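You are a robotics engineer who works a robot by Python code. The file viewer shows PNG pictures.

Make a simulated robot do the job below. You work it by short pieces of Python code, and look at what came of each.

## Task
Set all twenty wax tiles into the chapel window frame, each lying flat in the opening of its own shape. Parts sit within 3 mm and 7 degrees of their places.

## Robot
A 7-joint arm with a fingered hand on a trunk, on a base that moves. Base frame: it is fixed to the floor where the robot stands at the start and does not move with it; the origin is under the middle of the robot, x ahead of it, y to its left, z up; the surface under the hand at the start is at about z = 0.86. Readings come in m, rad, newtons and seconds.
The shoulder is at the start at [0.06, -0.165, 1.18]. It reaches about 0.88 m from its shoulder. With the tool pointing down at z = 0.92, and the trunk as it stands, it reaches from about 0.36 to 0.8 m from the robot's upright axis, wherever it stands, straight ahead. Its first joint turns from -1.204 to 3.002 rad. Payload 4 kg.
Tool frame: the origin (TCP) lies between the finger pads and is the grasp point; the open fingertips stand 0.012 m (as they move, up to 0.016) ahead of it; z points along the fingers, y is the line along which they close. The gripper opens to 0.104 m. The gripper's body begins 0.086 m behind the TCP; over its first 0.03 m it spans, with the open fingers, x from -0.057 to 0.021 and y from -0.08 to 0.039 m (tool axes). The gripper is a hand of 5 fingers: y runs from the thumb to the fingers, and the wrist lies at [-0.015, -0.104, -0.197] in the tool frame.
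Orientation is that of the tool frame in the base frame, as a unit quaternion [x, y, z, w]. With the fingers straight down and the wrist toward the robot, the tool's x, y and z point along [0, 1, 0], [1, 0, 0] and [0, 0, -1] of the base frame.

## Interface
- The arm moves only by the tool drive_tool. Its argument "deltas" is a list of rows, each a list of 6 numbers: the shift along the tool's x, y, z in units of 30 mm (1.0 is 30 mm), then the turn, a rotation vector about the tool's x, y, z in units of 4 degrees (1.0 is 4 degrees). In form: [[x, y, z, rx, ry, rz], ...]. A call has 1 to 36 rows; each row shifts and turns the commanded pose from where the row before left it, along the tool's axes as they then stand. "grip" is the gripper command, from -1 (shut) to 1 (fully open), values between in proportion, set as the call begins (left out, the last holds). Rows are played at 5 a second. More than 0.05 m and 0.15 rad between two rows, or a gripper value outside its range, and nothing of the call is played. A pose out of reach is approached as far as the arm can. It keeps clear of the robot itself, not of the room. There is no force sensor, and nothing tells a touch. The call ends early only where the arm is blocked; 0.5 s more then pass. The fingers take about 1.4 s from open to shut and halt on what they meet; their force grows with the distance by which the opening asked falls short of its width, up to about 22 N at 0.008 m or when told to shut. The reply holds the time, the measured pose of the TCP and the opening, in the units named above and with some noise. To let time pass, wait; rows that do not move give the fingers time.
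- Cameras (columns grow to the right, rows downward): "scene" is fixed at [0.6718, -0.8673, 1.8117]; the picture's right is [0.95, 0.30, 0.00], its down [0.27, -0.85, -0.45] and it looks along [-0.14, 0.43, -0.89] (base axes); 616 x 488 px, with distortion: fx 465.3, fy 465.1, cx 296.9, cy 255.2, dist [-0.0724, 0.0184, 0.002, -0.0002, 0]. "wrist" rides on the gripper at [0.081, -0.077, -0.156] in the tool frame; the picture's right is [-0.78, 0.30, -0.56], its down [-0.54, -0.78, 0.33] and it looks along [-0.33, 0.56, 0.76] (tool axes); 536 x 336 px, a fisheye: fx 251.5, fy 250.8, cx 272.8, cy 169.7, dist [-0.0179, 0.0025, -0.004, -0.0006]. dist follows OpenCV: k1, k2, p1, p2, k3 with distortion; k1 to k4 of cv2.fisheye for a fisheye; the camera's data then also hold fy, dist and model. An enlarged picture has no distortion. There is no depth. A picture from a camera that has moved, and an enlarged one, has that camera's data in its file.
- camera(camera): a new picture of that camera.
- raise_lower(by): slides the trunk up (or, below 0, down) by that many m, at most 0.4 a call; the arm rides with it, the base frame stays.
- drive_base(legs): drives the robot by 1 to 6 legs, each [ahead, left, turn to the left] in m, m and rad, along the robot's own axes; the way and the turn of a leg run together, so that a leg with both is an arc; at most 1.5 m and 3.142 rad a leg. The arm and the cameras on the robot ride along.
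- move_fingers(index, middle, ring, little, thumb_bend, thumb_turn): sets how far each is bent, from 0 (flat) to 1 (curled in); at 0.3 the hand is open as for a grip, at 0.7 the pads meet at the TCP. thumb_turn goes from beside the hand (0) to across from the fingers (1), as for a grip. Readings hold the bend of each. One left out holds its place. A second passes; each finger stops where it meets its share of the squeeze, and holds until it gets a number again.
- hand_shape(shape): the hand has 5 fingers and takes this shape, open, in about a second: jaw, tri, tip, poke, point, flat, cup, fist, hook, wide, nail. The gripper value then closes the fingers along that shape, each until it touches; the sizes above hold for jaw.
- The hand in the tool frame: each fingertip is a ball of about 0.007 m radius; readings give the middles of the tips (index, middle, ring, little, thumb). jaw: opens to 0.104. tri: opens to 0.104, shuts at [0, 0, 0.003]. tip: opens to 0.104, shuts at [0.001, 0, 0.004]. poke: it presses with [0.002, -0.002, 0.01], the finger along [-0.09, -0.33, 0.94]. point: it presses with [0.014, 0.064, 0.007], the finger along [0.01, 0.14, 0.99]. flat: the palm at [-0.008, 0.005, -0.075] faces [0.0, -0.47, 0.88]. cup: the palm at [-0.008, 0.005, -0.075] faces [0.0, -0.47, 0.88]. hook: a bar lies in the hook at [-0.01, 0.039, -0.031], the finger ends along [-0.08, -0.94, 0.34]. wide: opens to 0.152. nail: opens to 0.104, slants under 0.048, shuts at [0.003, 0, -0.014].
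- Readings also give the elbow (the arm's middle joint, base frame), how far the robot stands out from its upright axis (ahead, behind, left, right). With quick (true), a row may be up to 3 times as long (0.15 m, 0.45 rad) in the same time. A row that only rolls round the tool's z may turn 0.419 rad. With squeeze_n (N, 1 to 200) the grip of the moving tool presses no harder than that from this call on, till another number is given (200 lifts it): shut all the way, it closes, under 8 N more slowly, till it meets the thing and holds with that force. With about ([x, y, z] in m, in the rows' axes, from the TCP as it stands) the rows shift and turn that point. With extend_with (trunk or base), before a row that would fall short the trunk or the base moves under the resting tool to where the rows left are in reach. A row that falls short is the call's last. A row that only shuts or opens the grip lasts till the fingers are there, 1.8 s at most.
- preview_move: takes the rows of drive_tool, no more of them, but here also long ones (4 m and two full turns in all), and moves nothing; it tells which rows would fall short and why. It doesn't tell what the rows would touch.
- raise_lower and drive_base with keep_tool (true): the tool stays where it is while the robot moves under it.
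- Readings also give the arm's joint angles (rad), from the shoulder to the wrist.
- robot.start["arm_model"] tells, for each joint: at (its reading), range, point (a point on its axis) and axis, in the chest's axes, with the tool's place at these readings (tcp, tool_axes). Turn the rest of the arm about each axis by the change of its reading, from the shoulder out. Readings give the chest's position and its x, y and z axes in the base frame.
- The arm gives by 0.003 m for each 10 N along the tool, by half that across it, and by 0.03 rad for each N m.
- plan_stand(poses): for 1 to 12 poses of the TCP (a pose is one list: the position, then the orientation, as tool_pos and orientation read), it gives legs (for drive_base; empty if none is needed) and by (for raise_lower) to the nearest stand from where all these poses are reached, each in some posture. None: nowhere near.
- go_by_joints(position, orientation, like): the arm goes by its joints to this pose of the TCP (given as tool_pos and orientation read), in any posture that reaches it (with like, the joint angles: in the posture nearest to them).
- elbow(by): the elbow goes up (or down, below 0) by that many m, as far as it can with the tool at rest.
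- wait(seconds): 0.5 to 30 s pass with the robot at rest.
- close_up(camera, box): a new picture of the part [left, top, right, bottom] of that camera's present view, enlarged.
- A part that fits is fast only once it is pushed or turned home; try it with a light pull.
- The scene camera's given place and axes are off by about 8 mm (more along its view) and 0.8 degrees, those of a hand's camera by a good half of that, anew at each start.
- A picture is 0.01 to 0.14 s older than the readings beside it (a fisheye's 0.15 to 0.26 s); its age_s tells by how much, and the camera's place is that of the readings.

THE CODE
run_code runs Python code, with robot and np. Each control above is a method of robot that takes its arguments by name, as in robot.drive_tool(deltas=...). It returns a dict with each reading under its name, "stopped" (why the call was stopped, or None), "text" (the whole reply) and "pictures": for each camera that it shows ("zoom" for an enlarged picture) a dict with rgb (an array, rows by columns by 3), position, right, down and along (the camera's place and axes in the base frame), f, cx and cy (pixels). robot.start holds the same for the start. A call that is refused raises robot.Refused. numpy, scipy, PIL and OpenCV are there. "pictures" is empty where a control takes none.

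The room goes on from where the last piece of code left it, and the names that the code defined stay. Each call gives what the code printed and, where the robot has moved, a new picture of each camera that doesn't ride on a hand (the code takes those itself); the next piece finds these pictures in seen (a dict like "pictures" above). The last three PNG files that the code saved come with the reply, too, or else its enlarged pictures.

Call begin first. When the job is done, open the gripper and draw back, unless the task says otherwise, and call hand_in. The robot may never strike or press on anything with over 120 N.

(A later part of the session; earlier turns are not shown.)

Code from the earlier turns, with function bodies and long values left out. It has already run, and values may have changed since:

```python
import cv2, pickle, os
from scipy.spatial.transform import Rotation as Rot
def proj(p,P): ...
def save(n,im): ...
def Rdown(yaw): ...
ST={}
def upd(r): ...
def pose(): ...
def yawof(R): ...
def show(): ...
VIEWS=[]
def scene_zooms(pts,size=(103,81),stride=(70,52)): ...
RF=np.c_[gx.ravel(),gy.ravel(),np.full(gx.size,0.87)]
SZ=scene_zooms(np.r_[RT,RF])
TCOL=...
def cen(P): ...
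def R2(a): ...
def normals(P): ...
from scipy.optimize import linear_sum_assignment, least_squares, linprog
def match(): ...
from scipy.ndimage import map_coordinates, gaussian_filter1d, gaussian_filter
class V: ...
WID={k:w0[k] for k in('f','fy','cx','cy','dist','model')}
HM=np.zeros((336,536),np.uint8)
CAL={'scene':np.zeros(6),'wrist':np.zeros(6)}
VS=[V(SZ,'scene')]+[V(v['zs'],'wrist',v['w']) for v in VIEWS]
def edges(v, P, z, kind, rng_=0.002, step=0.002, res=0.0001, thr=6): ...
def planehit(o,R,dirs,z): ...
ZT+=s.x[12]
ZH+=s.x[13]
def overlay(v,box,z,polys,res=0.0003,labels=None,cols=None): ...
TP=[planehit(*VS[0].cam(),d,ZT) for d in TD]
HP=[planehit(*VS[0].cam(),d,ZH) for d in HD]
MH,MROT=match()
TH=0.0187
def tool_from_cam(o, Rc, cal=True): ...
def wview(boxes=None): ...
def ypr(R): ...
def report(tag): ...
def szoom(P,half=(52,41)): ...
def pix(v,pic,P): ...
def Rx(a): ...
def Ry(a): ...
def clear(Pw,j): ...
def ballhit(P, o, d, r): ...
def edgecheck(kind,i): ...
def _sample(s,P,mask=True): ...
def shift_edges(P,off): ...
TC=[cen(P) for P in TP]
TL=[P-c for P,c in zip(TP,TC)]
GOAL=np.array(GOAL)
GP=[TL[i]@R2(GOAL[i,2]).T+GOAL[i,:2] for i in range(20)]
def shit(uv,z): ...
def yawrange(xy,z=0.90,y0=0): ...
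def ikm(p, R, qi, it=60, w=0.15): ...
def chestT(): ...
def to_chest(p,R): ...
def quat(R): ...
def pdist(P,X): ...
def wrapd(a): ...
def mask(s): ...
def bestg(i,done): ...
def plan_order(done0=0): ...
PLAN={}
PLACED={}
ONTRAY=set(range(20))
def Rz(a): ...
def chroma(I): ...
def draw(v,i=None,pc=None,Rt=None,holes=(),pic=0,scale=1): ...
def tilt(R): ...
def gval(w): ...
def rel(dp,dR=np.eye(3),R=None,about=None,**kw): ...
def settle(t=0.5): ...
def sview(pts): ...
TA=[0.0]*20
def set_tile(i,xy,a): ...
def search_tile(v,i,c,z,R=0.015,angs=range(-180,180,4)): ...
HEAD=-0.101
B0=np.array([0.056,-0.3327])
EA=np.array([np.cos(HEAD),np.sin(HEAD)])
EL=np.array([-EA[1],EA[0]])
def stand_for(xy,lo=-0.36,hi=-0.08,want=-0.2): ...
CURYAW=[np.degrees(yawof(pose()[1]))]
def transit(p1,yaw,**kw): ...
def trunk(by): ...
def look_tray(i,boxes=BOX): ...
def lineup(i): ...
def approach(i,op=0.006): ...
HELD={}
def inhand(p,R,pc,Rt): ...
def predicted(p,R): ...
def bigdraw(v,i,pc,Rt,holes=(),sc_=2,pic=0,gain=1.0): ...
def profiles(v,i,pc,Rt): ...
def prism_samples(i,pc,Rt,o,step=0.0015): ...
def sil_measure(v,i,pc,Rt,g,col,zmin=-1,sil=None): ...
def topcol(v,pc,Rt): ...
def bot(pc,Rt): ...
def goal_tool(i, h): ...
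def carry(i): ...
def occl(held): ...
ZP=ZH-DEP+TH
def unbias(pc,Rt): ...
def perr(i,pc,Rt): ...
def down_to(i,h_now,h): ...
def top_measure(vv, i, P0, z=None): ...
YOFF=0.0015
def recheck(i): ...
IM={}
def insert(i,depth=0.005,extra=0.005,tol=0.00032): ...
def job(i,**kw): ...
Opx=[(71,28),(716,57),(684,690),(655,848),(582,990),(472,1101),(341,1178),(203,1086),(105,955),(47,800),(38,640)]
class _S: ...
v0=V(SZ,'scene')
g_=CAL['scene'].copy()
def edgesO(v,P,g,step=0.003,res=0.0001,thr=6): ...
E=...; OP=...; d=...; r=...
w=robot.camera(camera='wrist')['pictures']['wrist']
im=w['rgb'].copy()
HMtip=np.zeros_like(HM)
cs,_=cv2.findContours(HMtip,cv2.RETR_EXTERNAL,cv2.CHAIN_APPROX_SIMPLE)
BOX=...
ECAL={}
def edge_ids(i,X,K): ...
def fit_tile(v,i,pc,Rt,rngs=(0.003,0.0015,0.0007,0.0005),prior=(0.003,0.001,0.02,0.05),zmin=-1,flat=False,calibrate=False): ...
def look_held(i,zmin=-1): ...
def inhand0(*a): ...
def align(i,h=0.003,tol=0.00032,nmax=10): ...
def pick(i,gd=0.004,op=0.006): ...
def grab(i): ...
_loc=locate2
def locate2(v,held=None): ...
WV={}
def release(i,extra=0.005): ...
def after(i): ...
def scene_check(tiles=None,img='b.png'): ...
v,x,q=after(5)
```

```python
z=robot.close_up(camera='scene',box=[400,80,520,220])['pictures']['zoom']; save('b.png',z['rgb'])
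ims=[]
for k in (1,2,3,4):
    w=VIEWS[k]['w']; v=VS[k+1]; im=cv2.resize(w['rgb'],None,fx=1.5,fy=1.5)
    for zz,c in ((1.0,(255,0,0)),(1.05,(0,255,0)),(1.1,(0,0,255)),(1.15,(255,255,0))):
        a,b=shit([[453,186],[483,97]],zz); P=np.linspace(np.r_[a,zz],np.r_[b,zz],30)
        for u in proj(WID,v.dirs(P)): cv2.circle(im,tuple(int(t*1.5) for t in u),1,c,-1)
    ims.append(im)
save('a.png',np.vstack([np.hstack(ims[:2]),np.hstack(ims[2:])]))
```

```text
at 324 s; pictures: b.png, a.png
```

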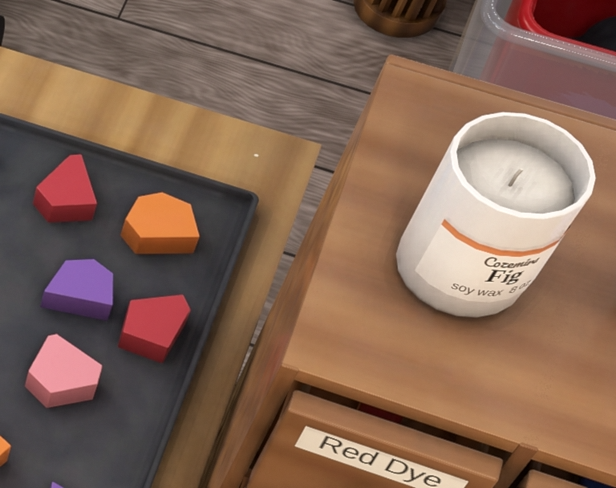

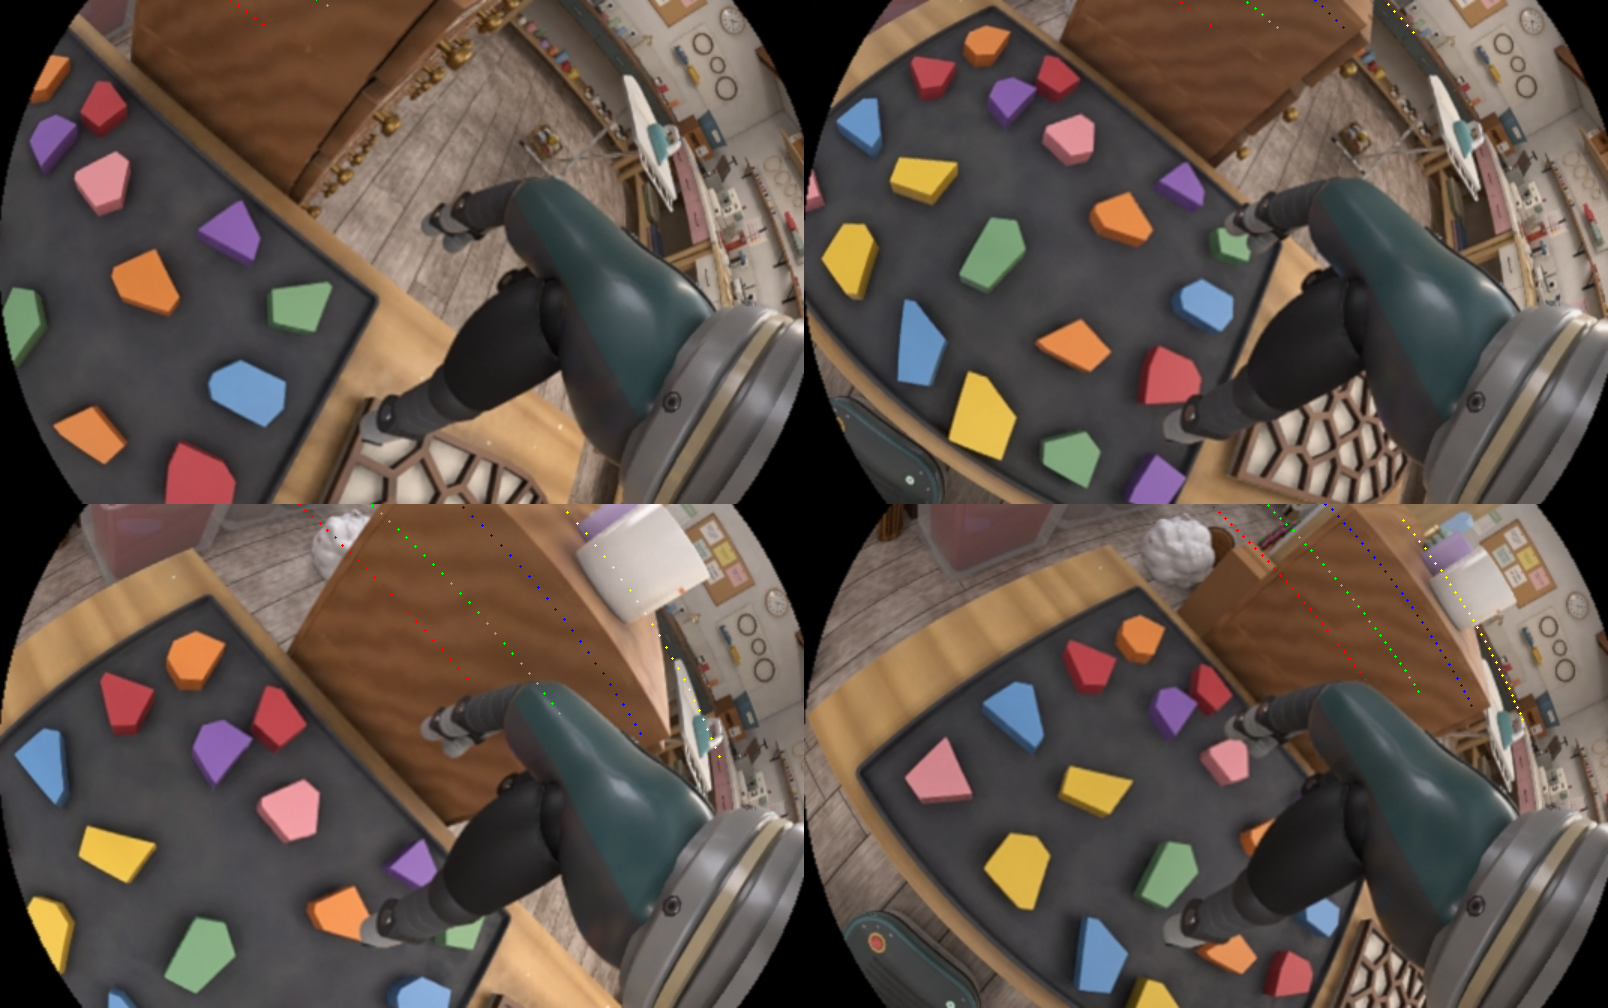

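```python
SPH=[((0.081,-0.077,-0.156),0.03),((0.04,-0.09,-0.17),0.02),((-0.015,-0.104,-0.197),0.055),((-0.015,-0.071,-0.153),0.05),((-0.017,-0.03,-0.11),0.042),((-0.035,0.015,-0.08),0.024),((0.0,0.02,-0.08),0.024),((-0.04,0.025,-0.045),0.018),((0.005,0.043,-0.04),0.014),((0,0.042,-0.005),0.012),((0,-0.045,-0.02),0.015)]
def cabdist(p,R):
    out=9
    for c,r in SPH:
        w=p+R@np.array(c); d=w[:2]-[0.792,-0.289]; a=d@np.array([0.9945,-0.1045]); b=d@np.array([0.1045,0.9945])
        out=min(out,np.linalg.norm([max(0,-a),max(0,-0.045-b,b-0.26),max(0,w[2]-1.12)])-r)
    return out
_transit=transit
def transit(p1,yaw,**kw):
    p0,R0=pose(); y0=CURYAW[0]+wrapd(np.degrees(yawof(R0))-CURYAW[0]); p1=np.array(p1,float)
    m=min(cabdist(p0+(p1-p0)*t,Rdown(np.radians(y0+(yaw-y0)*t))) for t in np.linspace(0,1,25))
    if m<0.04: print('  cabinet clearance %.3f'%m)
    assert m>0.012,'too near the cabinet'
    _transit(p1,yaw,**kw)
def mkgrasp(i,yp,off):
    th=np.radians(yp); d=np.array([np.cos(th),np.sin(th)]); n=np.array([-d[1],d[0]])
    a=ballhit(TL[i],n*off,d,0.0065); b=ballhit(TL[i],n*off,-d,0.0065); fi=n*off+d*a[0]; ft=n*off-d*b[0]
    an=np.degrees(np.arccos(np.clip([a[1]@d,-b[1]@d],-1,1)))
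    Xf=np.array([fi,fi+d*0.003,fi+d*0.006])@R2(GOAL[i,2]).T+GOAL[i,:2]; Xt=np.array([ft,ft-d*0.003])@R2(GOAL[i,2]).T+GOAL[i,:2]
    g=dict(i=i,yp=yp,yq=yp+np.degrees(GOAL[i,2]),off=off,an=an.max(),mar=min(a[2],b[2]),c=(fi+ft)/2,w=a[0]+b[0]-0.013,fi={k for k in range(20) if k!=i and pdist(GP[k],Xf).min()<0.0075},ft={k for k in range(20) if k!=i and pdist(GP[k],Xt).min()<0.009})
    return g
print(PLAN[14]); g=mkgrasp(14,87,0.0); print(g); print(cabdist(np.r_[TC[14]+g['c'],0.886],Rdown(np.radians(87))))
for i in (7,3,6,10,2): print(i,cabdist(np.r_[TC[i]+PLAN[i]['c'],0.886],Rdown(np.radians(PLAN[i]['yp']))))
```

```text
{'i': 14, 'yp': np.float64(78.0), 'yq': np.float64(-37.14508958167217), 'off': np.float64(-0.003), 'an': np.float64(26.34986155052604), 'mar': np.float64(0.008436243781776185), 'c': array([ 0.0022, -0.0039]), 'w': np.float64(0.04455676676375817), 'tb': set(), 'fi': set(), 'ft': {9}, 'rim': 0, 'cost': np.float64(3.712593928030828)}
{'i': 14, 'yp': 87, 'yq': np.float64(-28.145089581672167), 'off': 0.0, 'an': np.float64(17.349861550526047), 'mar': np.float64(0.010439154313569059), 'c': array([-0.0001, -0.0026]), 'w': np.float64(0.04504965774012708), 'fi': set(), 'ft': {9}}
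0.013541822509999218
7 0.02208738705997476
3 0.04276624034914685
6 0.038361591932663634
10 0.06735852073257259
2 0.11965796946433967
at 324 s; pictures: none, as the robot has not moved
```

```python
PLAN[14]=g
stand_for(TC[14],lo=-0.2,hi=-0.1,want=-0.13)
job(14)
```

```text
== tile 14 purple
  cabinet clearance 0.015
  cabinet clearance 0.014
 approach err [-1.9   1.06 -3.86] [-0.07 -0.12 -0.03] (232, 0.068, 170) [(49, 49), (44, 44), (6, 12)] w 0.0545
 approach err [-0.15 -0.45 -0.54] [ 0.02 -0.1   0.01] (224, 0.043, 173) [(49, 49), (44, 44), (6, 12)] w 0.0545
 at grasp: tcp z-ZT -0.3 {'n': [(49, 49), (44, 44), (0, 12)], 'med': 0.031} inhand [-0.1  3.6 -0.3]
 closed w 0.0410 (plan 0.0450) dz -0.22 [-0.74  0.02 -0.1 ] {'n': [(47, 49), (39, 44), (6, 12)], 'med': 0.009} inhand [ 0.3  4.4 -0.4]
 lifted [-0.66  0.16  0.01] {'n': [(47, 49), (40, 44), (6, 12)], 'med': 0.011} inhand [ 0.4  4.3 -0.4]
  cabinet clearance 0.015
 align e [-1.52 -1.09] h 20.7 ea -0.47 tilt [-0.2 -0.2] worst 2.06 (406, 0.025, 342) [(44, 49), (16, 44), (0, 12)] ([-0.08, 0.1, 0.18], 0.61, 0.031)
 align e [ 0.71 -0.48] h 2.7 ea -0.40 tilt [-0.1 -0.1] worst 1.02 (373, 0.026, 316) [(44, 49), (39, 44), (2, 12)] ([-0.04, 0.07, 0.17], 0.56, 0.029)
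 align e [-0.25  0.03] h 3.2 ea 0.10 tilt [-0.  -0.1] worst 0.29 (376, 0.028, 311) [(45, 49), (40, 44), (1, 12)] ([-0.03, 0.06, 0.17], 0.57, 0.028)
 down e [-0.23 -0.06] h -1.9 (hand -1.8) ea 0.13 tilt [-0.  -0.1] (361, 0.025, 302) [(45, 49), (0, 0), (5, 12)] ([0.04, -0.01, 0.03], 0.05, 0.02)
 down e [0.11 0.39] h -4.7 (hand -4.6) ea 0.11 tilt [-0.  -0.1] (355, 0.024, 301) [(45, 49), (0, 0), (5, 10)] ([0.02, -0.01, 0.03], 0.02, 0.024)
 released: dxy [-0.08  0.02] da -0.40 (71, 62, 0.048) (500, 0.032, 410)
at 359 s; pictures: scene, a.png
```

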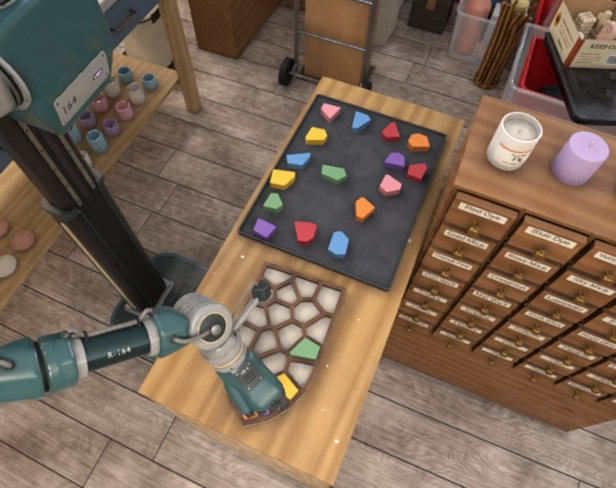

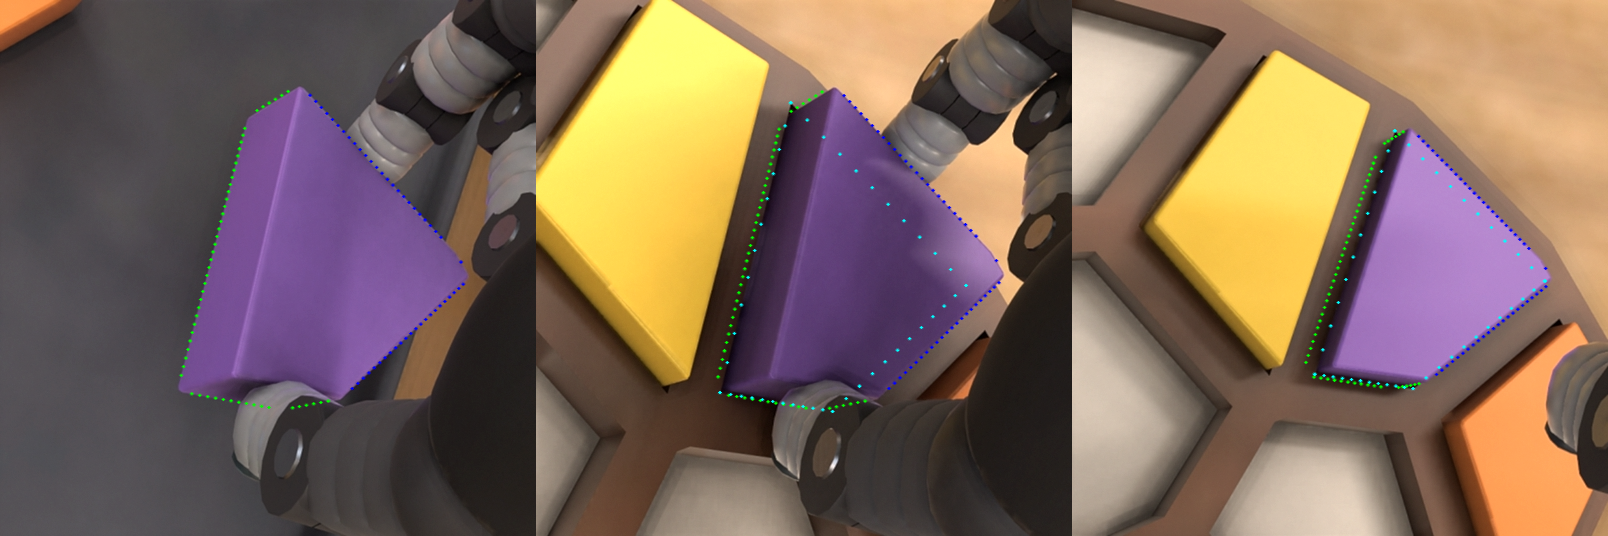

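```python
def level(z=1.27):
    d=z-ST['chest position'][2]
    if abs(d)>0.02: r=upd(robot.raise_lower(by=float(d),keep_tool=True)); assert not r.get('stopped')
def refresh(vs,tiles):
    for k in tiles:
        x,q=top_measure([vs],k,None)
        ok=q[1]>0.8*q[0] and q[0]>35 and np.linalg.norm(x[:2]-GOAL[k,:2])<0.0012
        s=''
        if k in WV: y,qq=top_measure([vs,WV[k]],k,None); s='stereo dz %.2f tilt %s'%((y[3]-ZP)*1e3,np.degrees(y[4:]).round(1))
        print('  scene T%d'%k,((x[:2]-GOAL[k,:2])*1e3).round(2),'%.1f'%np.degrees(x[2]-GOAL[k,2]),q,s,'' if ok else 'UNSURE')
        if ok: PLACED[k]=TL[k]@R2(x[2]).T+x[:2]; CHECKED.add(k)
CHECKED=set()
def job(i,gd=0.004,**kw):
    print('== tile',i,TCOL[i],'chest',ST['chest position'][2]); level(); pick(i,gd=gd)
    todo=[k for k in PLACED if k not in CHECKED]
    if todo: refresh(V(scene_zooms(np.array([np.r_[q,ZP] for k in todo for q in GP[k]])),'scene'),todo)
    carry(i); insert(i,**kw); save('t%d.png'%i,np.hstack([IM['pick'],IM['ins'],IM['rel']]))
job(10); job(9); show()
```

```text
== tile 10 pink chest 1.3861
 approach err [ 0.23  0.73 -4.77] [-0.04  0.04  0.03] (141, 0.053, 133) [(40, 42), (46, 47), (6, 12)] w 0.057
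 at grasp: tcp z-ZT -0.3 {'n': [(38, 42), (42, 47), (6, 12)], 'med': 0.04} inhand [-1.9 -0.5 -0.3]
 closed w 0.0442 (plan 0.0477) dz 0.14 [-0.54 -0.04  0.24] {'n': [(25, 42), (38, 47), (6, 12)], 'med': 0.019} inhand [-1.9 -0.9 -0.5]
 lifted [-0.39 -0.28  0.29] {'n': [(26, 42), (38, 47), (6, 12)], 'med': 0.027} inhand [-1.8 -1.  -0.6]
  scene T12 [-0.63  0.44] 0.3 (42, 42, 0.01)  
  scene T18 [-0.43  0.02] 0.7 (83, 80, 0.06)  
  scene T5 [-0.24  0.21] 0.2 (101, 101, 0.021) stereo dz 0.73 tilt [0.2 0.8] 
  scene T14 [0.22 0.55] -0.2 (97, 97, 0.028) stereo dz 0.54 tilt [1.4 2.6] 
 align e [-3.79  0.82] h 19.7 ea -1.13 tilt [0.  0.1] worst 4.45 (428, 0.025, 418) [(28, 42), (37, 47), (6, 12)] ([-0.53, 0.03, 0.04], 0.83, 0.034)
 align e [-0.5  -0.03] h 3.0 ea -0.21 tilt [-0.3 -0.1] worst 0.61 (336, 0.025, 330) [(28, 42), (38, 47), (6, 12)] ([-0.04, 0.03, 0.07], 0.14, 0.024)
 align e [ 0.07 -0.52] h 2.2 ea -0.22 tilt [-0.3 -0.1] worst 0.62 (334, 0.024, 327) [(28, 42), (38, 47), (6, 12)] ([-0.04, 0.03, 0.06], 0.14, 0.027)
 align e [ 0.08 -0.47] h 2.2 ea -0.21 tilt [-0.3 -0.1] worst 0.57 (333, 0.026, 329) [(27, 42), (38, 47), (6, 12)] ([-0.04, 0.03, 0.06], 0.14, 0.026)
 align e [-0.38  0.22] h 3.6 ea -0.22 tilt [-0.3 -0.2] worst 0.54 (334, 0.026, 329) [(27, 42), (38, 47), (6, 12)] ([-0.03, 0.03, 0.06], 0.13, 0.027)
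 align e [0.41 0.07] h 2.9 ea -0.19 tilt [-0.3 -0.1] worst 0.50 (331, 0.022, 327) [(28, 42), (36, 47), (6, 12)] ([-0.03, 0.03, 0.05], 0.11, 0.023)
 align e [-0.36  0.24] h 4.2 ea -0.21 tilt [-0.3 -0.1] worst 0.54 (338, 0.026, 332) [(28, 42), (38, 47), (6, 12)] ([-0.03, 0.03, 0.05], 0.13, 0.026)
 align e [ 0.19 -0.31] h 2.3 ea -0.22 tilt [-0.3 -0.1] worst 0.46 (330, 0.024, 326) [(28, 42), (38, 47), (6, 12)] ([-0.03, 0.03, 0.06], 0.14, 0.025)
 align e [0.42 0.22] h 3.6 ea -0.17 tilt [-0.3 -0.2] worst 0.55 (334, 0.025, 329) [(28, 42), (34, 47), (5, 12)] ([-0.02, 0.02, 0.05], 0.1, 0.024)
 align e [-0.28  0.27] h 2.7 ea -0.21 tilt [-0.3 -0.1] worst 0.49 (330, 0.024, 329) [(28, 42), (38, 47), (2, 12)] ([-0.02, 0.02, 0.05], 0.13, 0.025)
 align e [ 0.26 -0.13] h 2.9 ea -0.19 tilt [-0.4 -0.1] worst 0.38 (335, 0.025, 331) [(28, 42), (38, 47), (6, 12)] ([-0.04, 0.03, 0.06], 0.13, 0.022)
 down e [ 0.14 -0.16] h -1.7 (hand -1.7) ea -0.32 tilt [-0.4 -0.2] (318, 0.026, 312) [(27, 42), (0, 0), (6, 12)] ([-0.02, -0.06, -0.0], 0.12, 0.016)
 down e [-0.01 -0.49] h -5.0 (hand -5.0) ea -0.31 tilt [-0.4 -0.2] (319, 0.026, 317) [(27, 42), (0, 0), (5, 10)] ([-0.03, -0.05, 0.01], 0.12, 0.014)
 released: dxy [-0.02  0.45] da 1.10 (80, 73, 0.042) (605, 0.035, 579)
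== tile 9 green chest 1.291
 approach err [-0.33  1.15 -6.85] [ 0.19 -0.    0.16] (274, 0.065, 184) [(53, 53), (49, 49), (12, 12)] w 0.0712
 approach err [ 0.27 -0.4   0.45] [ 0.05 -0.08 -0.36] (257, 0.066, 189) [(53, 53), (49, 49), (9, 12)] w 0.0712
 at grasp: tcp z-ZT -0.2 {'n': [(48, 53), (49, 49), (6, 12)], 'med': 0.025} inhand [-1.6  1.7 -0.2]
 closed w 0.0559 (plan 0.0596) dz 0.02 [-1.03  0.04  0.04] {'n': [(48, 53), (45, 49), (6, 12)], 'med': 0.01} inhand [-1.8  1.8 -0.1]
 lifted [-1.01  0.21  0.14] {'n': [(48, 53), (45, 49), (6, 12)], 'med': 0.011} inhand [-1.9  2.1 -0.1]
  scene T10 [-0.06  0.53] 0.8 (54, 54, 0.017) stereo dz 0.39 tilt [0.2 0.4] 
 align e [-0.57  0.61] h 19.5 ea -0.29 tilt [ 0.  -0.1] worst 0.99 (616, 0.034, 564) [(48, 53), (44, 49), (6, 12)] ([-0.26, 0.17, 0.08], 0.06, 0.023)
 align e [0.27 1.04] h 4.1 ea -0.19 tilt [ 0.1 -0.3] worst 1.19 (586, 0.033, 545) [(49, 53), (45, 49), (6, 12)] ([-0.24, -0.36, -0.22], 0.51, 0.024)
 align e [0.26 0.52] h 2.5 ea -0.19 tilt [ 0.2 -0.3] worst 0.69 (575, 0.032, 530) [(48, 53), (45, 49), (6, 12)] ([-0.26, -0.35, -0.23], 0.52, 0.029)
 align e [-0.14  0.07] h 2.7 ea -0.17 tilt [ 0.2 -0.3] worst 0.25 (579, 0.032, 539) [(49, 53), (45, 49), (6, 12)] ([-0.24, -0.37, -0.24], 0.51, 0.027)
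 down e [-0.2   0.16] h -1.2 (hand -1.2) ea 0.10 tilt [ 0.  -0.3] (551, 0.032, 514) [(49, 53), (0, 0), (6, 12)] ([-0.01, 0.24, -0.01], 0.31, 0.023)
 down e [-0.28 -0.52] h -5.1 (hand -5.1) ea 0.72 tilt [-0.1 -0.2] (528, 0.031, 493) [(45, 53), (0, 0), (5, 9)] ([-0.01, 0.42, 0.02], 0.93, 0.042)
 released: dxy [ 0.48 -0.19] da -0.64 (92, 62, 0.132) (615, 0.034, 559)
t 440.9 p [ 0.5079 -0.7072  0.9809] yaw 41.8 tilt [0. 0.] w 0.066 q [1.311, 1.302, -1.66, 1.873, 1.62, -0.651, -0.367] base [0.0432, -0.4072, -0.1] chest z 1.3085
at 441 s; pictures: scene, t10.png, a.png, t9.png
```

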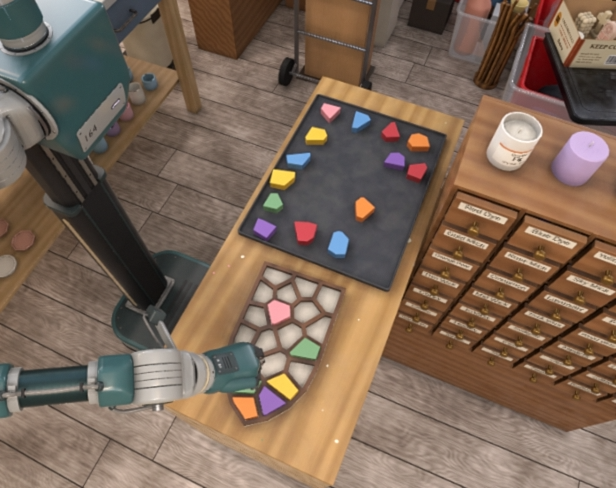

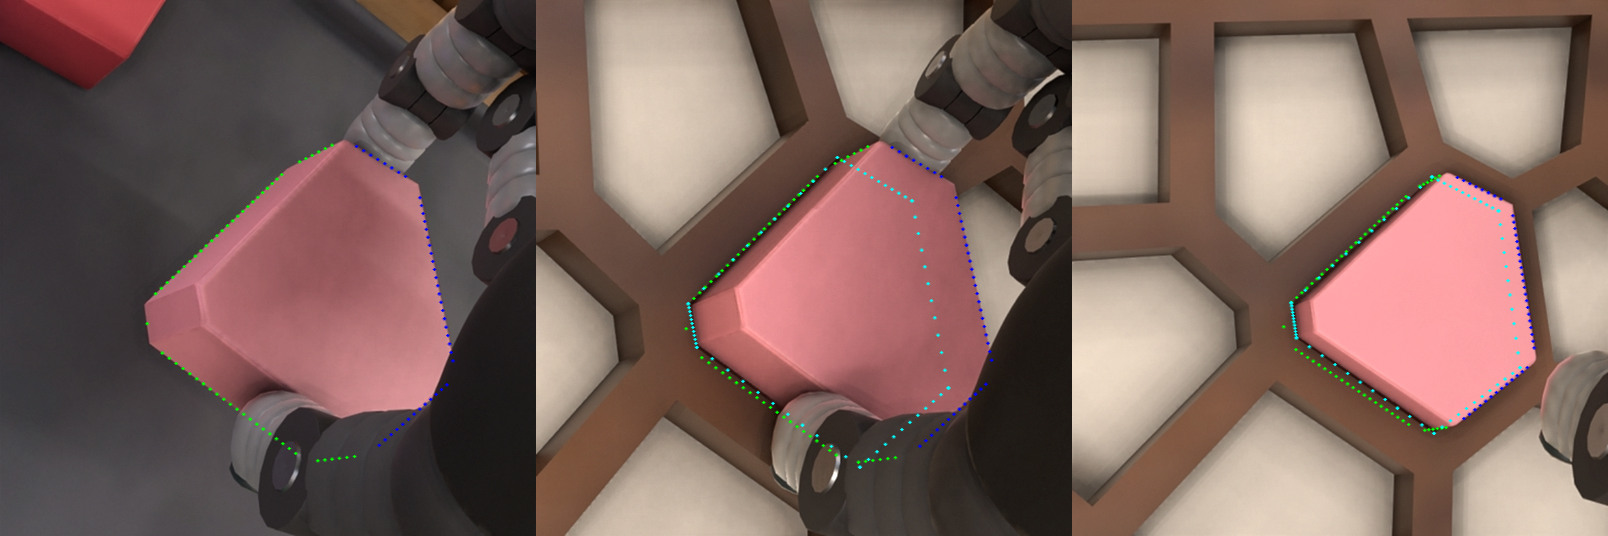

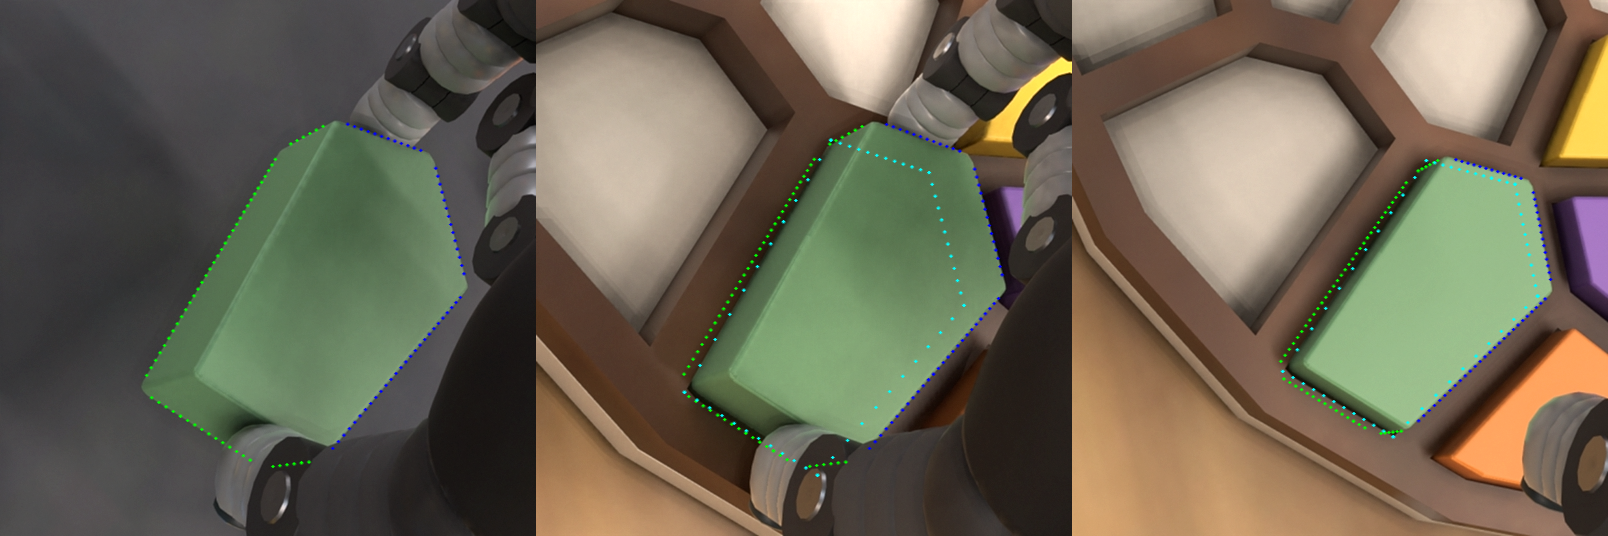

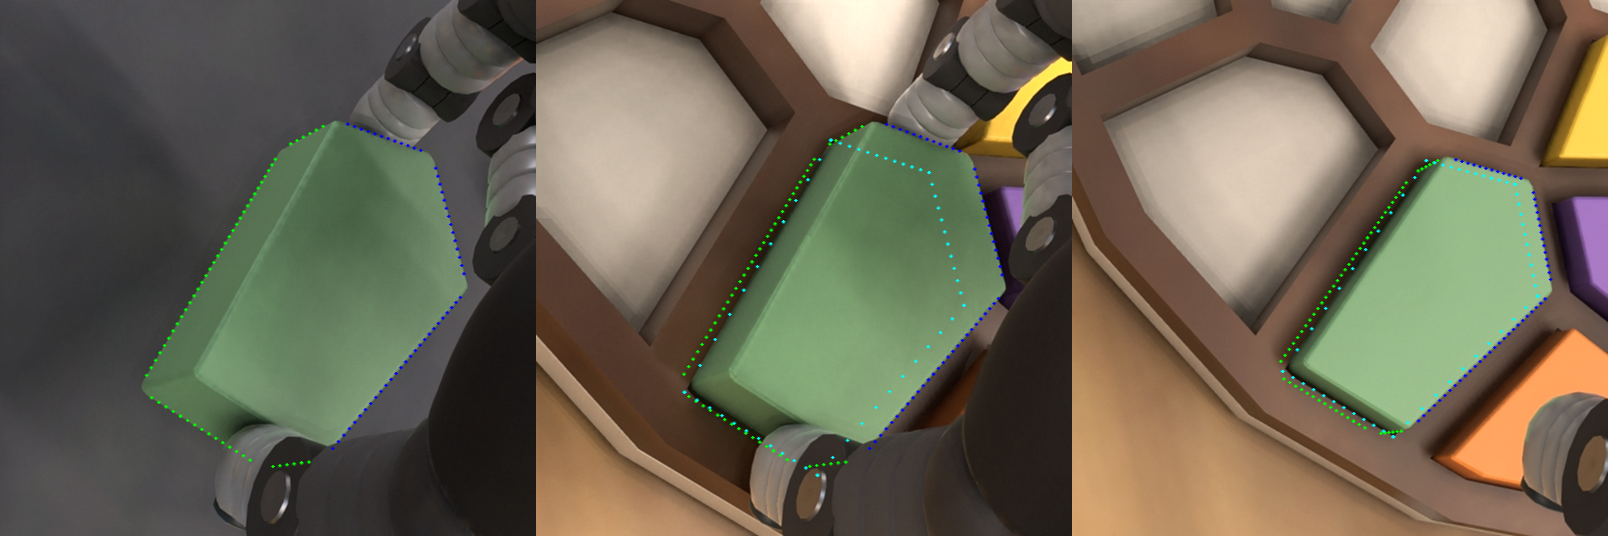

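```python
ZP+=0.0005; CHECKED.clear()
def job(i,gd=0.004,**kw):
    print('== tile',i,TCOL[i]); level(); pick(i,gd=gd); finish(i,**kw)
def finish(i,**kw):
    todo=[k for k in PLACED if k not in CHECKED]
    if todo: refresh(V(scene_zooms(np.array([np.r_[q,ZP] for k in todo for q in GP[k]])),'scene'),todo)
    carry(i); insert(i,**kw); os.replace('a.png','t%d.png'%i)
job(19); job(6); show()
```

```text
== tile 19 purple
Traceback (most recent call last):
  File "code48", line 4, in job
    print('== tile',i,TCOL[i]); level(); pick(i,gd=gd); finish(i,**kw)
                                         ~~~~^^^^^^^^^
  File "code42", line 74, in pick
    transit([c[0],c[1],0.98],yaw,grip=gval(g['w']+2*op)); transit([c[0],c[1],ZT+0.023],yaw); settle()
    ~~~~~~~^^^^^^^^^^^^^^^^^^^^^^^^^^^^^^^^^^^^^^^^^^^^^
  File "code45", line 15, in transit
    _transit(p1,yaw,**kw)
    ~~~~~~~~^^^^^^^^^^^^^
  File "code31", line 20, in transit
    if 'row' in str(pv.get('would fall short','')): raise RuntimeError('preview: '+pv['text'])
                                                    ^^^^^^^^^^^^^^^^^^^^^^^^^^^^^^^^^^^^^^^^^^
RuntimeError: preview: would fall short: row 8, 9 (row 8: joint 4 at its end (1 is at the shoulder); short by 0.004 m and 0.017 rad; the last pose is in reach with the trunk moved by 0.05 m; with extend_with the robot looks for a place from which the rows are in reach)
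fingertips at the last pose, as now bent (base frame): [[0.462, -0.362, 0.975], [0.418, -0.363, 1.027], [0.413, -0.378, 1.035], [0.41, -0.39, 1.041], [0.383, -0.349, 0.976]]
at 445 s; pictures: scene
```

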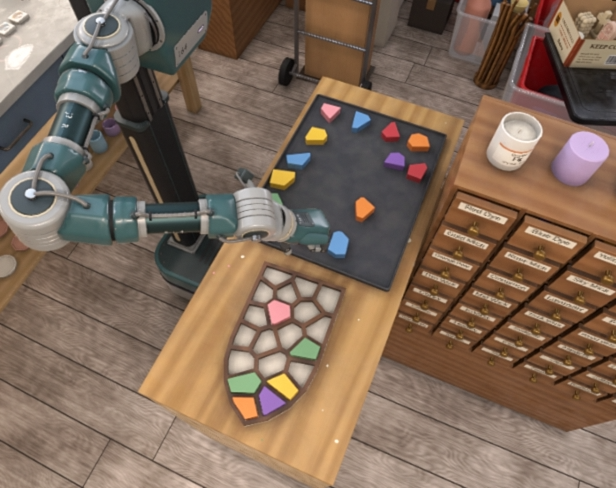

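```python
def stand_for(xy,lo=-0.36,hi=-0.08,want=-0.2):
    bx,by,h=ST['robot x, y, heading']; b=np.array([bx,by]); lat=(np.array(xy)-b)@EL; ah=(np.array(xy)-b)@EA; a0=(np.array(xy)-B0)@EA
    back=float(np.clip(0.49-a0,0,0.11))
    if lo<=lat<=hi and ah>=0.445 and (ah<0.56 or ah<a0+0.015): return
    s=float(np.clip((np.array(xy)-B0)@EL-want,-0.15,0.55)); d=B0+s*EL-back*EA-b
    d=R2(-h)@d; r=upd(robot.drive_base(legs=[[float(d[0]),float(d[1]),float(HEAD-h) if abs(HEAD-h)>0.01 else 0.0]]))
    assert not r.get('stopped')
job(19); job(6); show()
```

```text
== tile 19 purple
 approach err [-0.61  0.09 -5.63] [ 0.06 -0.24  0.18] (242, 0.048, 193) [(43, 44), (43, 45), (6, 12)] w 0.0555
 at grasp: tcp z-ZT -0.6 {'n': [(37, 44), (45, 45), (10, 12)], 'med': 0.031} inhand [ 0.   1.  -0.6]
 closed w 0.0393 (plan 0.0440) dz -0.04 [ 0.    0.02 -0.08] {'n': [(22, 44), (35, 45), (6, 12)], 'med': 0.01} inhand [-0.1  1.4 -0.7]
 lifted [ 0.05 -0.16 -0.02] {'n': [(25, 44), (35, 45), (6, 12)], 'med': 0.013} inhand [-0.1  1.3 -0.7]
  scene T12 [-0.54  0.38] 0.3 (42, 42, 0.017)  
  scene T18 [-0.37 -0.11] 0.7 (83, 77, 0.057)  
  scene T5 [-0.19  0.12] 0.2 (101, 101, 0.019) stereo dz 0.24 tilt [0.2 0.8] 
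  scene T14 [0.27 0.47] -0.2 (97, 97, 0.03) stereo dz 0.04 tilt [1.3 2.6] 
  scene T10 [0.01 0.33] 0.8 (54, 54, 0.021) stereo dz -0.06 tilt [0.2 0.3] 
  scene T9 [0.19 0.14] -0.9 (105, 105, 0.043) stereo dz -0.09 tilt [ 0.5 -1. ] 
 align e [-0.78  2.85] h 18.2 ea 1.12 tilt [-0.1 -0.3] worst 3.46 (312, 0.021, 306) [(40, 44), (27, 45), (6, 12)] ([0.74, -0.24, 0.11], 1.3, 0.015)
 align e [-0.83 -0.63] h 3.2 ea -1.19 tilt [-0.2 -0.3] worst 1.57 (230, 0.021, 225) [(39, 44), (29, 45), (6, 12)] ([-0.77, 0.1, 0.03], 1.52, 0.02)
 align e [0.39 0.63] h 3.4 ea -0.30 tilt [-0.3  0.2] worst 0.88 (247, 0.019, 241) [(41, 44), (30, 45), (6, 12)] ([-0.02, 0.05, 0.05], 0.13, 0.014)
 align e [ 0.1  -0.23] h 2.6 ea -0.31 tilt [-0.3  0.1] worst 0.40 (248, 0.018, 243) [(40, 44), (30, 45), (6, 12)] ([-0.03, 0.05, 0.06], 0.13, 0.017)
 align e [ 0.07 -0.6 ] h 3.0 ea 0.21 tilt [-0.3  0.1] worst 0.68 (255, 0.02, 250) [(40, 44), (28, 45), (6, 12)] ([-0.02, 0.05, 0.07], 0.1, 0.019)
 align e [ 0.11 -0.45] h 3.1 ea 0.41 tilt [-0.2  0.1] worst 0.63 (258, 0.018, 252) [(41, 44), (29, 45), (6, 12)] ([0.08, 0.03, 0.07], 0.1, 0.017)
 align e [0.07 0.26] h 1.8 ea -0.11 tilt [-0.2  0. ] worst 0.31 (249, 0.019, 242) [(41, 44), (30, 45), (6, 12)] ([0.06, 0.03, 0.08], 0.1, 0.014)
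 down e [-0.65  0.28] h -1.6 (hand -1.6) ea -0.26 tilt [-0.4 -0.1] (234, 0.019, 227) [(38, 44), (0, 0), (6, 12)] ([0.0, 0.07, -0.02], 0.23, 0.028)
 down e [-0.62  0.15] h -5.2 (hand -5.2) ea -0.16 tilt [-0.3 -0. ] (243, 0.016, 240) [(42, 44), (0, 0), (4, 9)] ([0.06, -0.03, -0.01], 0.1, 0.018)
 released: dxy [-0.21 -0.26] da -0.68 (84, 84, 0.018) (473, 0.037, 433)
== tile 6 purple
  cabinet clearance 0.038
 approach err [-2.12  3.56 -7.58] [0.54 0.11 0.21] (145, 0.051, 131) [(38, 38), (37, 52), (1, 12)] w 0.0487
 approach err [-0.67  0.17  0.27] [-0.01 -0.11  0.25] (136, 0.048, 123) [(35, 38), (36, 52), (1, 12)] w 0.0487
 at grasp: tcp z-ZT 0.1 {'n': [(35, 38), (39, 52), (2, 12)], 'med': 0.068} inhand [-1.  -0.3  0.1]
 closed w 0.0344 (plan 0.0381) dz 0.20 [ 0.57 -0.08 -0.01] {'n': [(30, 38), (38, 52), (6, 12)], 'med': 0.018} inhand [-1.  -0.4 -0.5]
 lifted [ 0.11 -0.02  0.08] {'n': [(31, 38), (38, 52), (6, 12)], 'med': 0.012} inhand [-0.7 -0.5 -0.7]
  scene T19 [-0.29 -0.14] -0.7 (93, 93, 0.033) stereo dz 0.12 tilt [-0.  -0.2] 
 align e [ 0.51 -0.44] h 19.8 ea 0.29 tilt [ 0.7 -0. ] worst 0.82 (354, 0.029, 310) [(31, 38), (36, 52), (6, 12)] ([-0.14, -0.1, 0.16], 0.2, 0.026)
 align e [-0.53  0.33] h 3.2 ea -0.29 tilt [-0.3  0. ] worst 0.77 (311, 0.025, 268) [(30, 38), (38, 52), (6, 12)] ([-0.14, -0.1, 0.17], 0.2, 0.023)
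 align e [-0.51  0.18] h 1.7 ea -0.33 tilt [-0.3  0.1] worst 0.71 (315, 0.028, 271) [(31, 38), (37, 52), (5, 12)] ([-0.14, -0.08, 0.18], 0.14, 0.022)
 align e [ 0.17 -0.31] h 3.1 ea 0.27 tilt [-0.2  0. ] worst 0.49 (309, 0.025, 264) [(31, 38), (34, 52), (6, 12)] ([-0.11, -0.11, 0.15], 0.19, 0.02)
 align e [0.46 0.27] h 2.3 ea 0.17 tilt [-0.4  0.1] worst 0.60 (315, 0.024, 278) [(29, 38), (38, 52), (6, 12)] ([-0.12, -0.13, 0.11], 0.06, 0.029)
 align e [ 0.21 -0.44] h 2.7 ea 0.27 tilt [-0.3  0.1] worst 0.62 (311, 0.028, 264) [(31, 38), (34, 52), (5, 12)] ([-0.07, -0.12, 0.1], 0.09, 0.026)
 align e [-0.3   0.05] h 4.0 ea -0.30 tilt [-0.2 -0.1] worst 0.44 (317, 0.027, 277) [(31, 38), (37, 52), (4, 12)] ([-0.14, -0.1, 0.16], 0.2, 0.024)
 align e [ 0.45 -0.31] h 3.2 ea -0.31 tilt [-0.2 -0.1] worst 0.67 (315, 0.027, 270) [(30, 38), (36, 52), (6, 12)] ([-0.13, -0.1, 0.17], 0.17, 0.022)
 align e [-0.14 -0.16] h 2.4 ea 0.23 tilt [-0.2 -0.1] worst 0.33 (309, 0.028, 269) [(31, 38), (33, 52), (5, 12)] ([-0.11, -0.11, 0.14], 0.14, 0.023)
 down e [ 0.29 -0.43] h -1.8 (hand -1.7) ea -0.02 tilt [-0.2 -0.1] (296, 0.027, 254) [(31, 38), (0, 0), (6, 12)] ([-0.1, 0.02, 0.01], 0.27, 0.026)
 down e [-0.12  0.15] h -5.1 (hand -5.2) ea -0.37 tilt [-0.1 -0. ] (285, 0.027, 251) [(30, 38), (0, 0), (5, 10)] ([-0.25, 0.04, -0.04], 0.6, 0.043)
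 released: dxy [ 0.15 -0.3 ] da -0.57 (79, 73, 0.043) (403, 0.036, 360)
t 520.9 p [ 0.479  -0.5091  0.98  ] yaw 5.8 tilt [ 0.09 -0.24] w 0.0427 q [1.386, 1.318, -1.761, 2.087, 0.824, -0.791, 0.88] base [0.0172, -0.2121, -0.102] chest z 1.2993
at 521 s; pictures: scene, t19.png, t6.png
```

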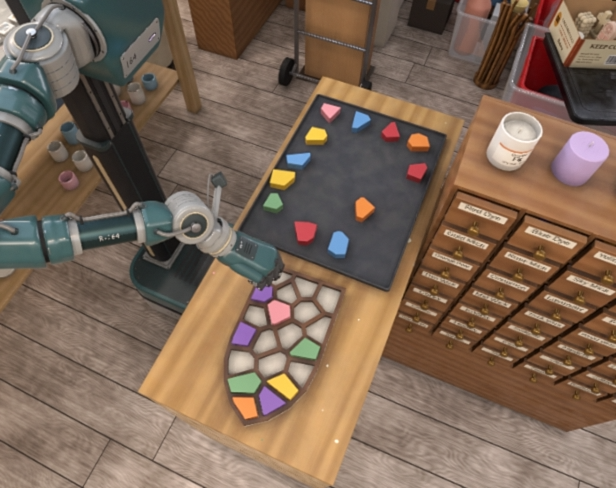

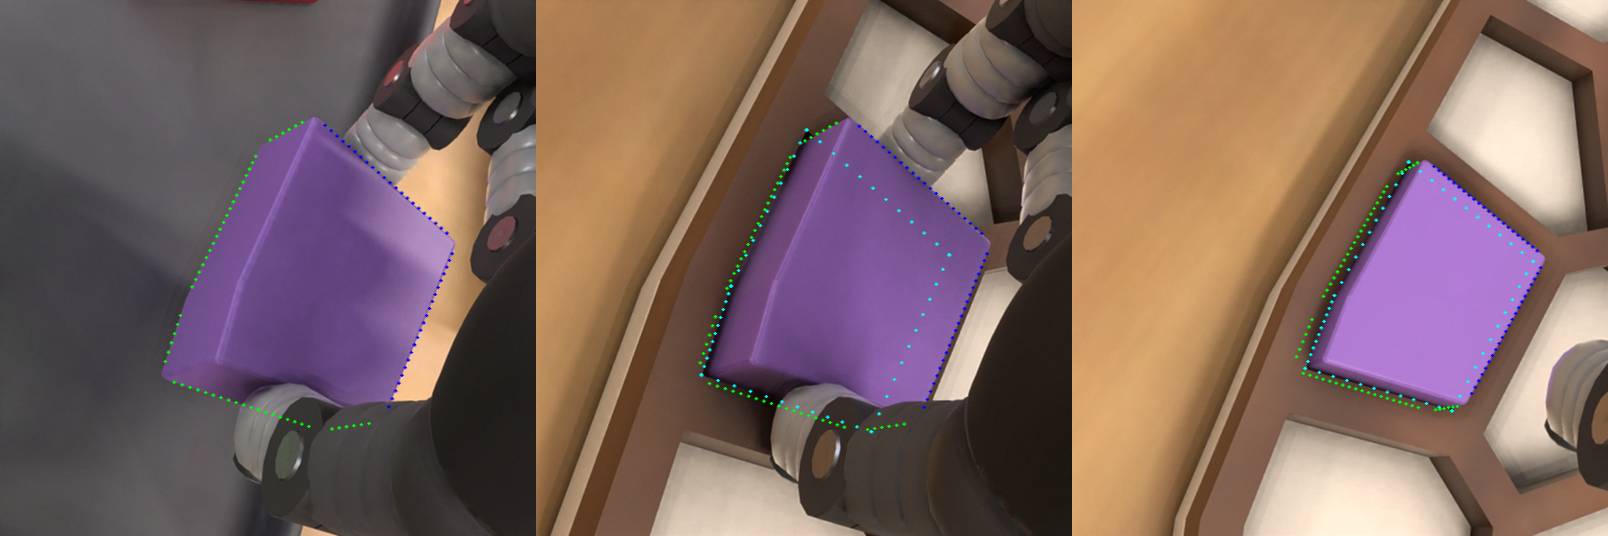

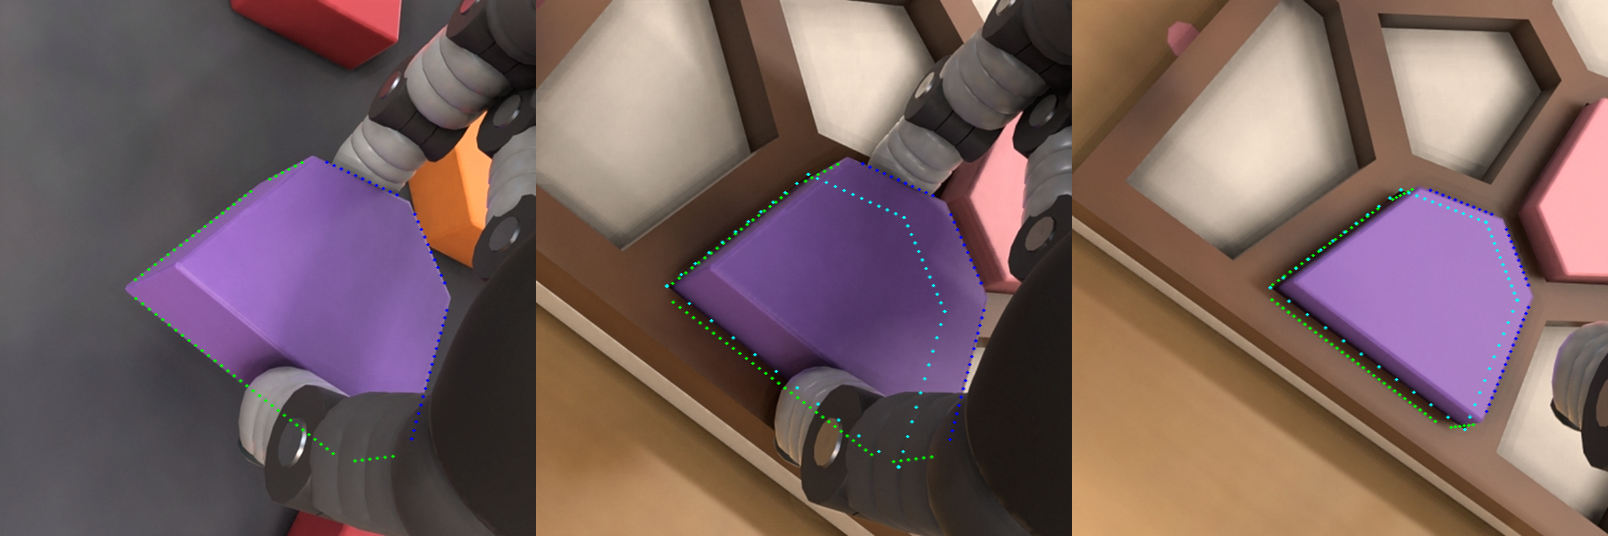

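```python
job(15); job(8); show()
```

```text
== tile 15 green
 approach err [-2.49  2.54 -4.89] [ 0.22 -0.    0.27] (63, 0.013, 62) [(38, 38), (19, 43), (8, 12)] w 0.0532
 approach err [-0.73 -0.51  0.46] [ 0.14 -0.12 -0.33] (58, 0.016, 58) [(38, 38), (19, 43), (6, 12)] w 0.0532
 approach err [-0.92 -0.01  0.04] [-0.09  0.24  0.15] (58, 0.018, 58) [(37, 38), (43, 43), (6, 12)] w 0.0532
 approach err [ 0.64 -0.09  0.24] [ 0.01 -0.23  0.22] (56, 0.015, 56) [(37, 38), (18, 43), (6, 12)] w 0.0532
 at grasp: tcp z-ZT 0.4 {'n': [(38, 38), (40, 43), (7, 12)], 'med': 0.063} inhand [-1.7 -0.4  0.4]
 closed w 0.0388 (plan 0.0428) dz -0.04 [ 1.19  0.32 -0.12] {'n': [(28, 38), (16, 43), (6, 12)], 'med': 0.014} inhand [-2.  -0.4  0.2]
 lifted [ 0.62  0.35 -0.18] {'n': [(27, 38), (36, 43), (6, 12)], 'med': 0.018} inhand [-1.7 -0.4  0. ]
  scene T6 [ 0.05 -0.46] -0.6 (93, 74, 0.079) stereo dz -0.05 tilt [-0.1 -0.9] UNSURE
 align e [-0.65 -0.63] h 19.0 ea -0.08 tilt [0.1 0. ] worst 0.94 (401, 0.02, 394) [(27, 38), (36, 43), (6, 12)] ([-0.03, 0.07, 0.26], 0.13, 0.03)
 align e [-0.3  -0.45] h 3.8 ea -0.08 tilt [-0.  0.] worst 0.57 (375, 0.016, 366) [(26, 38), (36, 43), (6, 12)] ([0.0, 0.0, 0.17], 0.09, 0.023)
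 align e [0.17 0.05] h 3.1 ea -0.09 tilt [0. 0.] worst 0.22 (387, 0.018, 376) [(26, 38), (36, 43), (6, 12)] ([-0.0, 0.01, 0.16], 0.12, 0.021)
 down e [ 0.41 -0.31] h -2.3 (hand -2.3) ea -0.16 tilt [0.1 0. ] (376, 0.018, 364) [(27, 38), (0, 0), (6, 12)] ([-0.05, 0.03, 0.05], 0.09, 0.018)
 down e [0.33 0.21] h -5.1 (hand -5.0) ea -0.10 tilt [0.1 0. ] (370, 0.017, 362) [(26, 38), (0, 0), (5, 10)] ([-0.04, 0.04, 0.04], 0.04, 0.017)
 released: dxy [-0.14 -0.25] da 0.39 (79, 58, 0.069) (485, 0.037, 453)
== tile 8 blue
 approach err [ 0.61 -0.63 -3.71] [-0.11 -0.32 -0.04] (169, 0.059, 123) [(47, 47), (51, 51), (8, 12)] w 0.0763
 approach err [-0.15  0.19 -0.94] [-0.14 -0.31 -0.03] (167, 0.058, 123) [(47, 47), (51, 51), (9, 12)] w 0.0763
 at grasp: tcp z-ZT -0.6 {'n': [(47, 47), (49, 51), (6, 12)], 'med': 0.045} inhand [-2.3 -1.  -0.6]
 closed w 0.0581 (plan 0.0621) dz -0.27 [ 0.9  -0.44 -0.18] {'n': [(43, 47), (47, 51), (6, 12)], 'med': 0.01} inhand [-2.2 -1.8 -0.9]
 lifted [ 0.88 -0.59 -0.32] {'n': [(43, 47), (47, 51), (6, 12)], 'med': 0.011} inhand [-2.1 -1.9 -1. ]
  scene T6 [ 0.07 -0.41] -0.6 (93, 75, 0.086) stereo dz -0.04 tilt [ 0.1 -0.9] 
  scene T15 [-0.02 -0.12] 0.0 (85, 85, 0.02) stereo dz 0.04 tilt [-0.8 -0.1] 
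 align e [-1.5 -0.6] h 19.0 ea -0.01 tilt [-0.5 -0. ] worst 1.62 (290, 0.032, 247) [(41, 47), (45, 51), (5, 12)] ([-0.09, 0.09, 0.16], 0.23, 0.02)
 align e [-0.19  0.39] h 3.8 ea -0.00 tilt [-0.5  0.1] worst 0.43 (241, 0.028, 220) [(41, 47), (46, 51), (5, 12)] ([-0.06, 0.06, 0.13], 0.24, 0.018)
 align e [-0.47 -0.53] h 3.2 ea -0.03 tilt [-0.6  0.1] worst 0.72 (234, 0.029, 204) [(41, 47), (47, 51), (5, 12)] ([-0.05, 0.07, 0.13], 0.22, 0.014)
 align e [-0.1   0.11] h 2.5 ea -0.07 tilt [-0.6  0.2] worst 0.18 (241, 0.032, 217) [(40, 47), (47, 51), (5, 12)] ([0.01, 0.05, 0.0], 0.23, 0.019)
 down e [ 0.   -0.03] h -1.9 (hand -1.9) ea -0.20 tilt [-0.6  0.3] (217, 0.025, 190) [(41, 47), (0, 0), (6, 12)] ([-0.11, 0.02, 0.02], 0.15, 0.021)
 down e [0.53 0.34] h -5.1 (hand -5.0) ea -0.18 tilt [-0.6  0.3] (213, 0.028, 189) [(42, 47), (0, 0), (5, 9)] ([-0.05, 0.12, 0.02], 0.14, 0.023)
 released: dxy [-0.47  0.32] da 0.42 (88, 87, 0.03) (365, 0.033, 324)
t 589.7 p [ 0.4916 -0.4594  0.9813] yaw 7.2 tilt [-0.01  0.16] w 0.068 q [1.342, 1.307, -1.726, 2.066, 0.845, -0.766, 0.836] base [0.0286, -0.1609, -0.101] chest z 1.3065
at 590 s; pictures: scene, t15.png, t8.png
```

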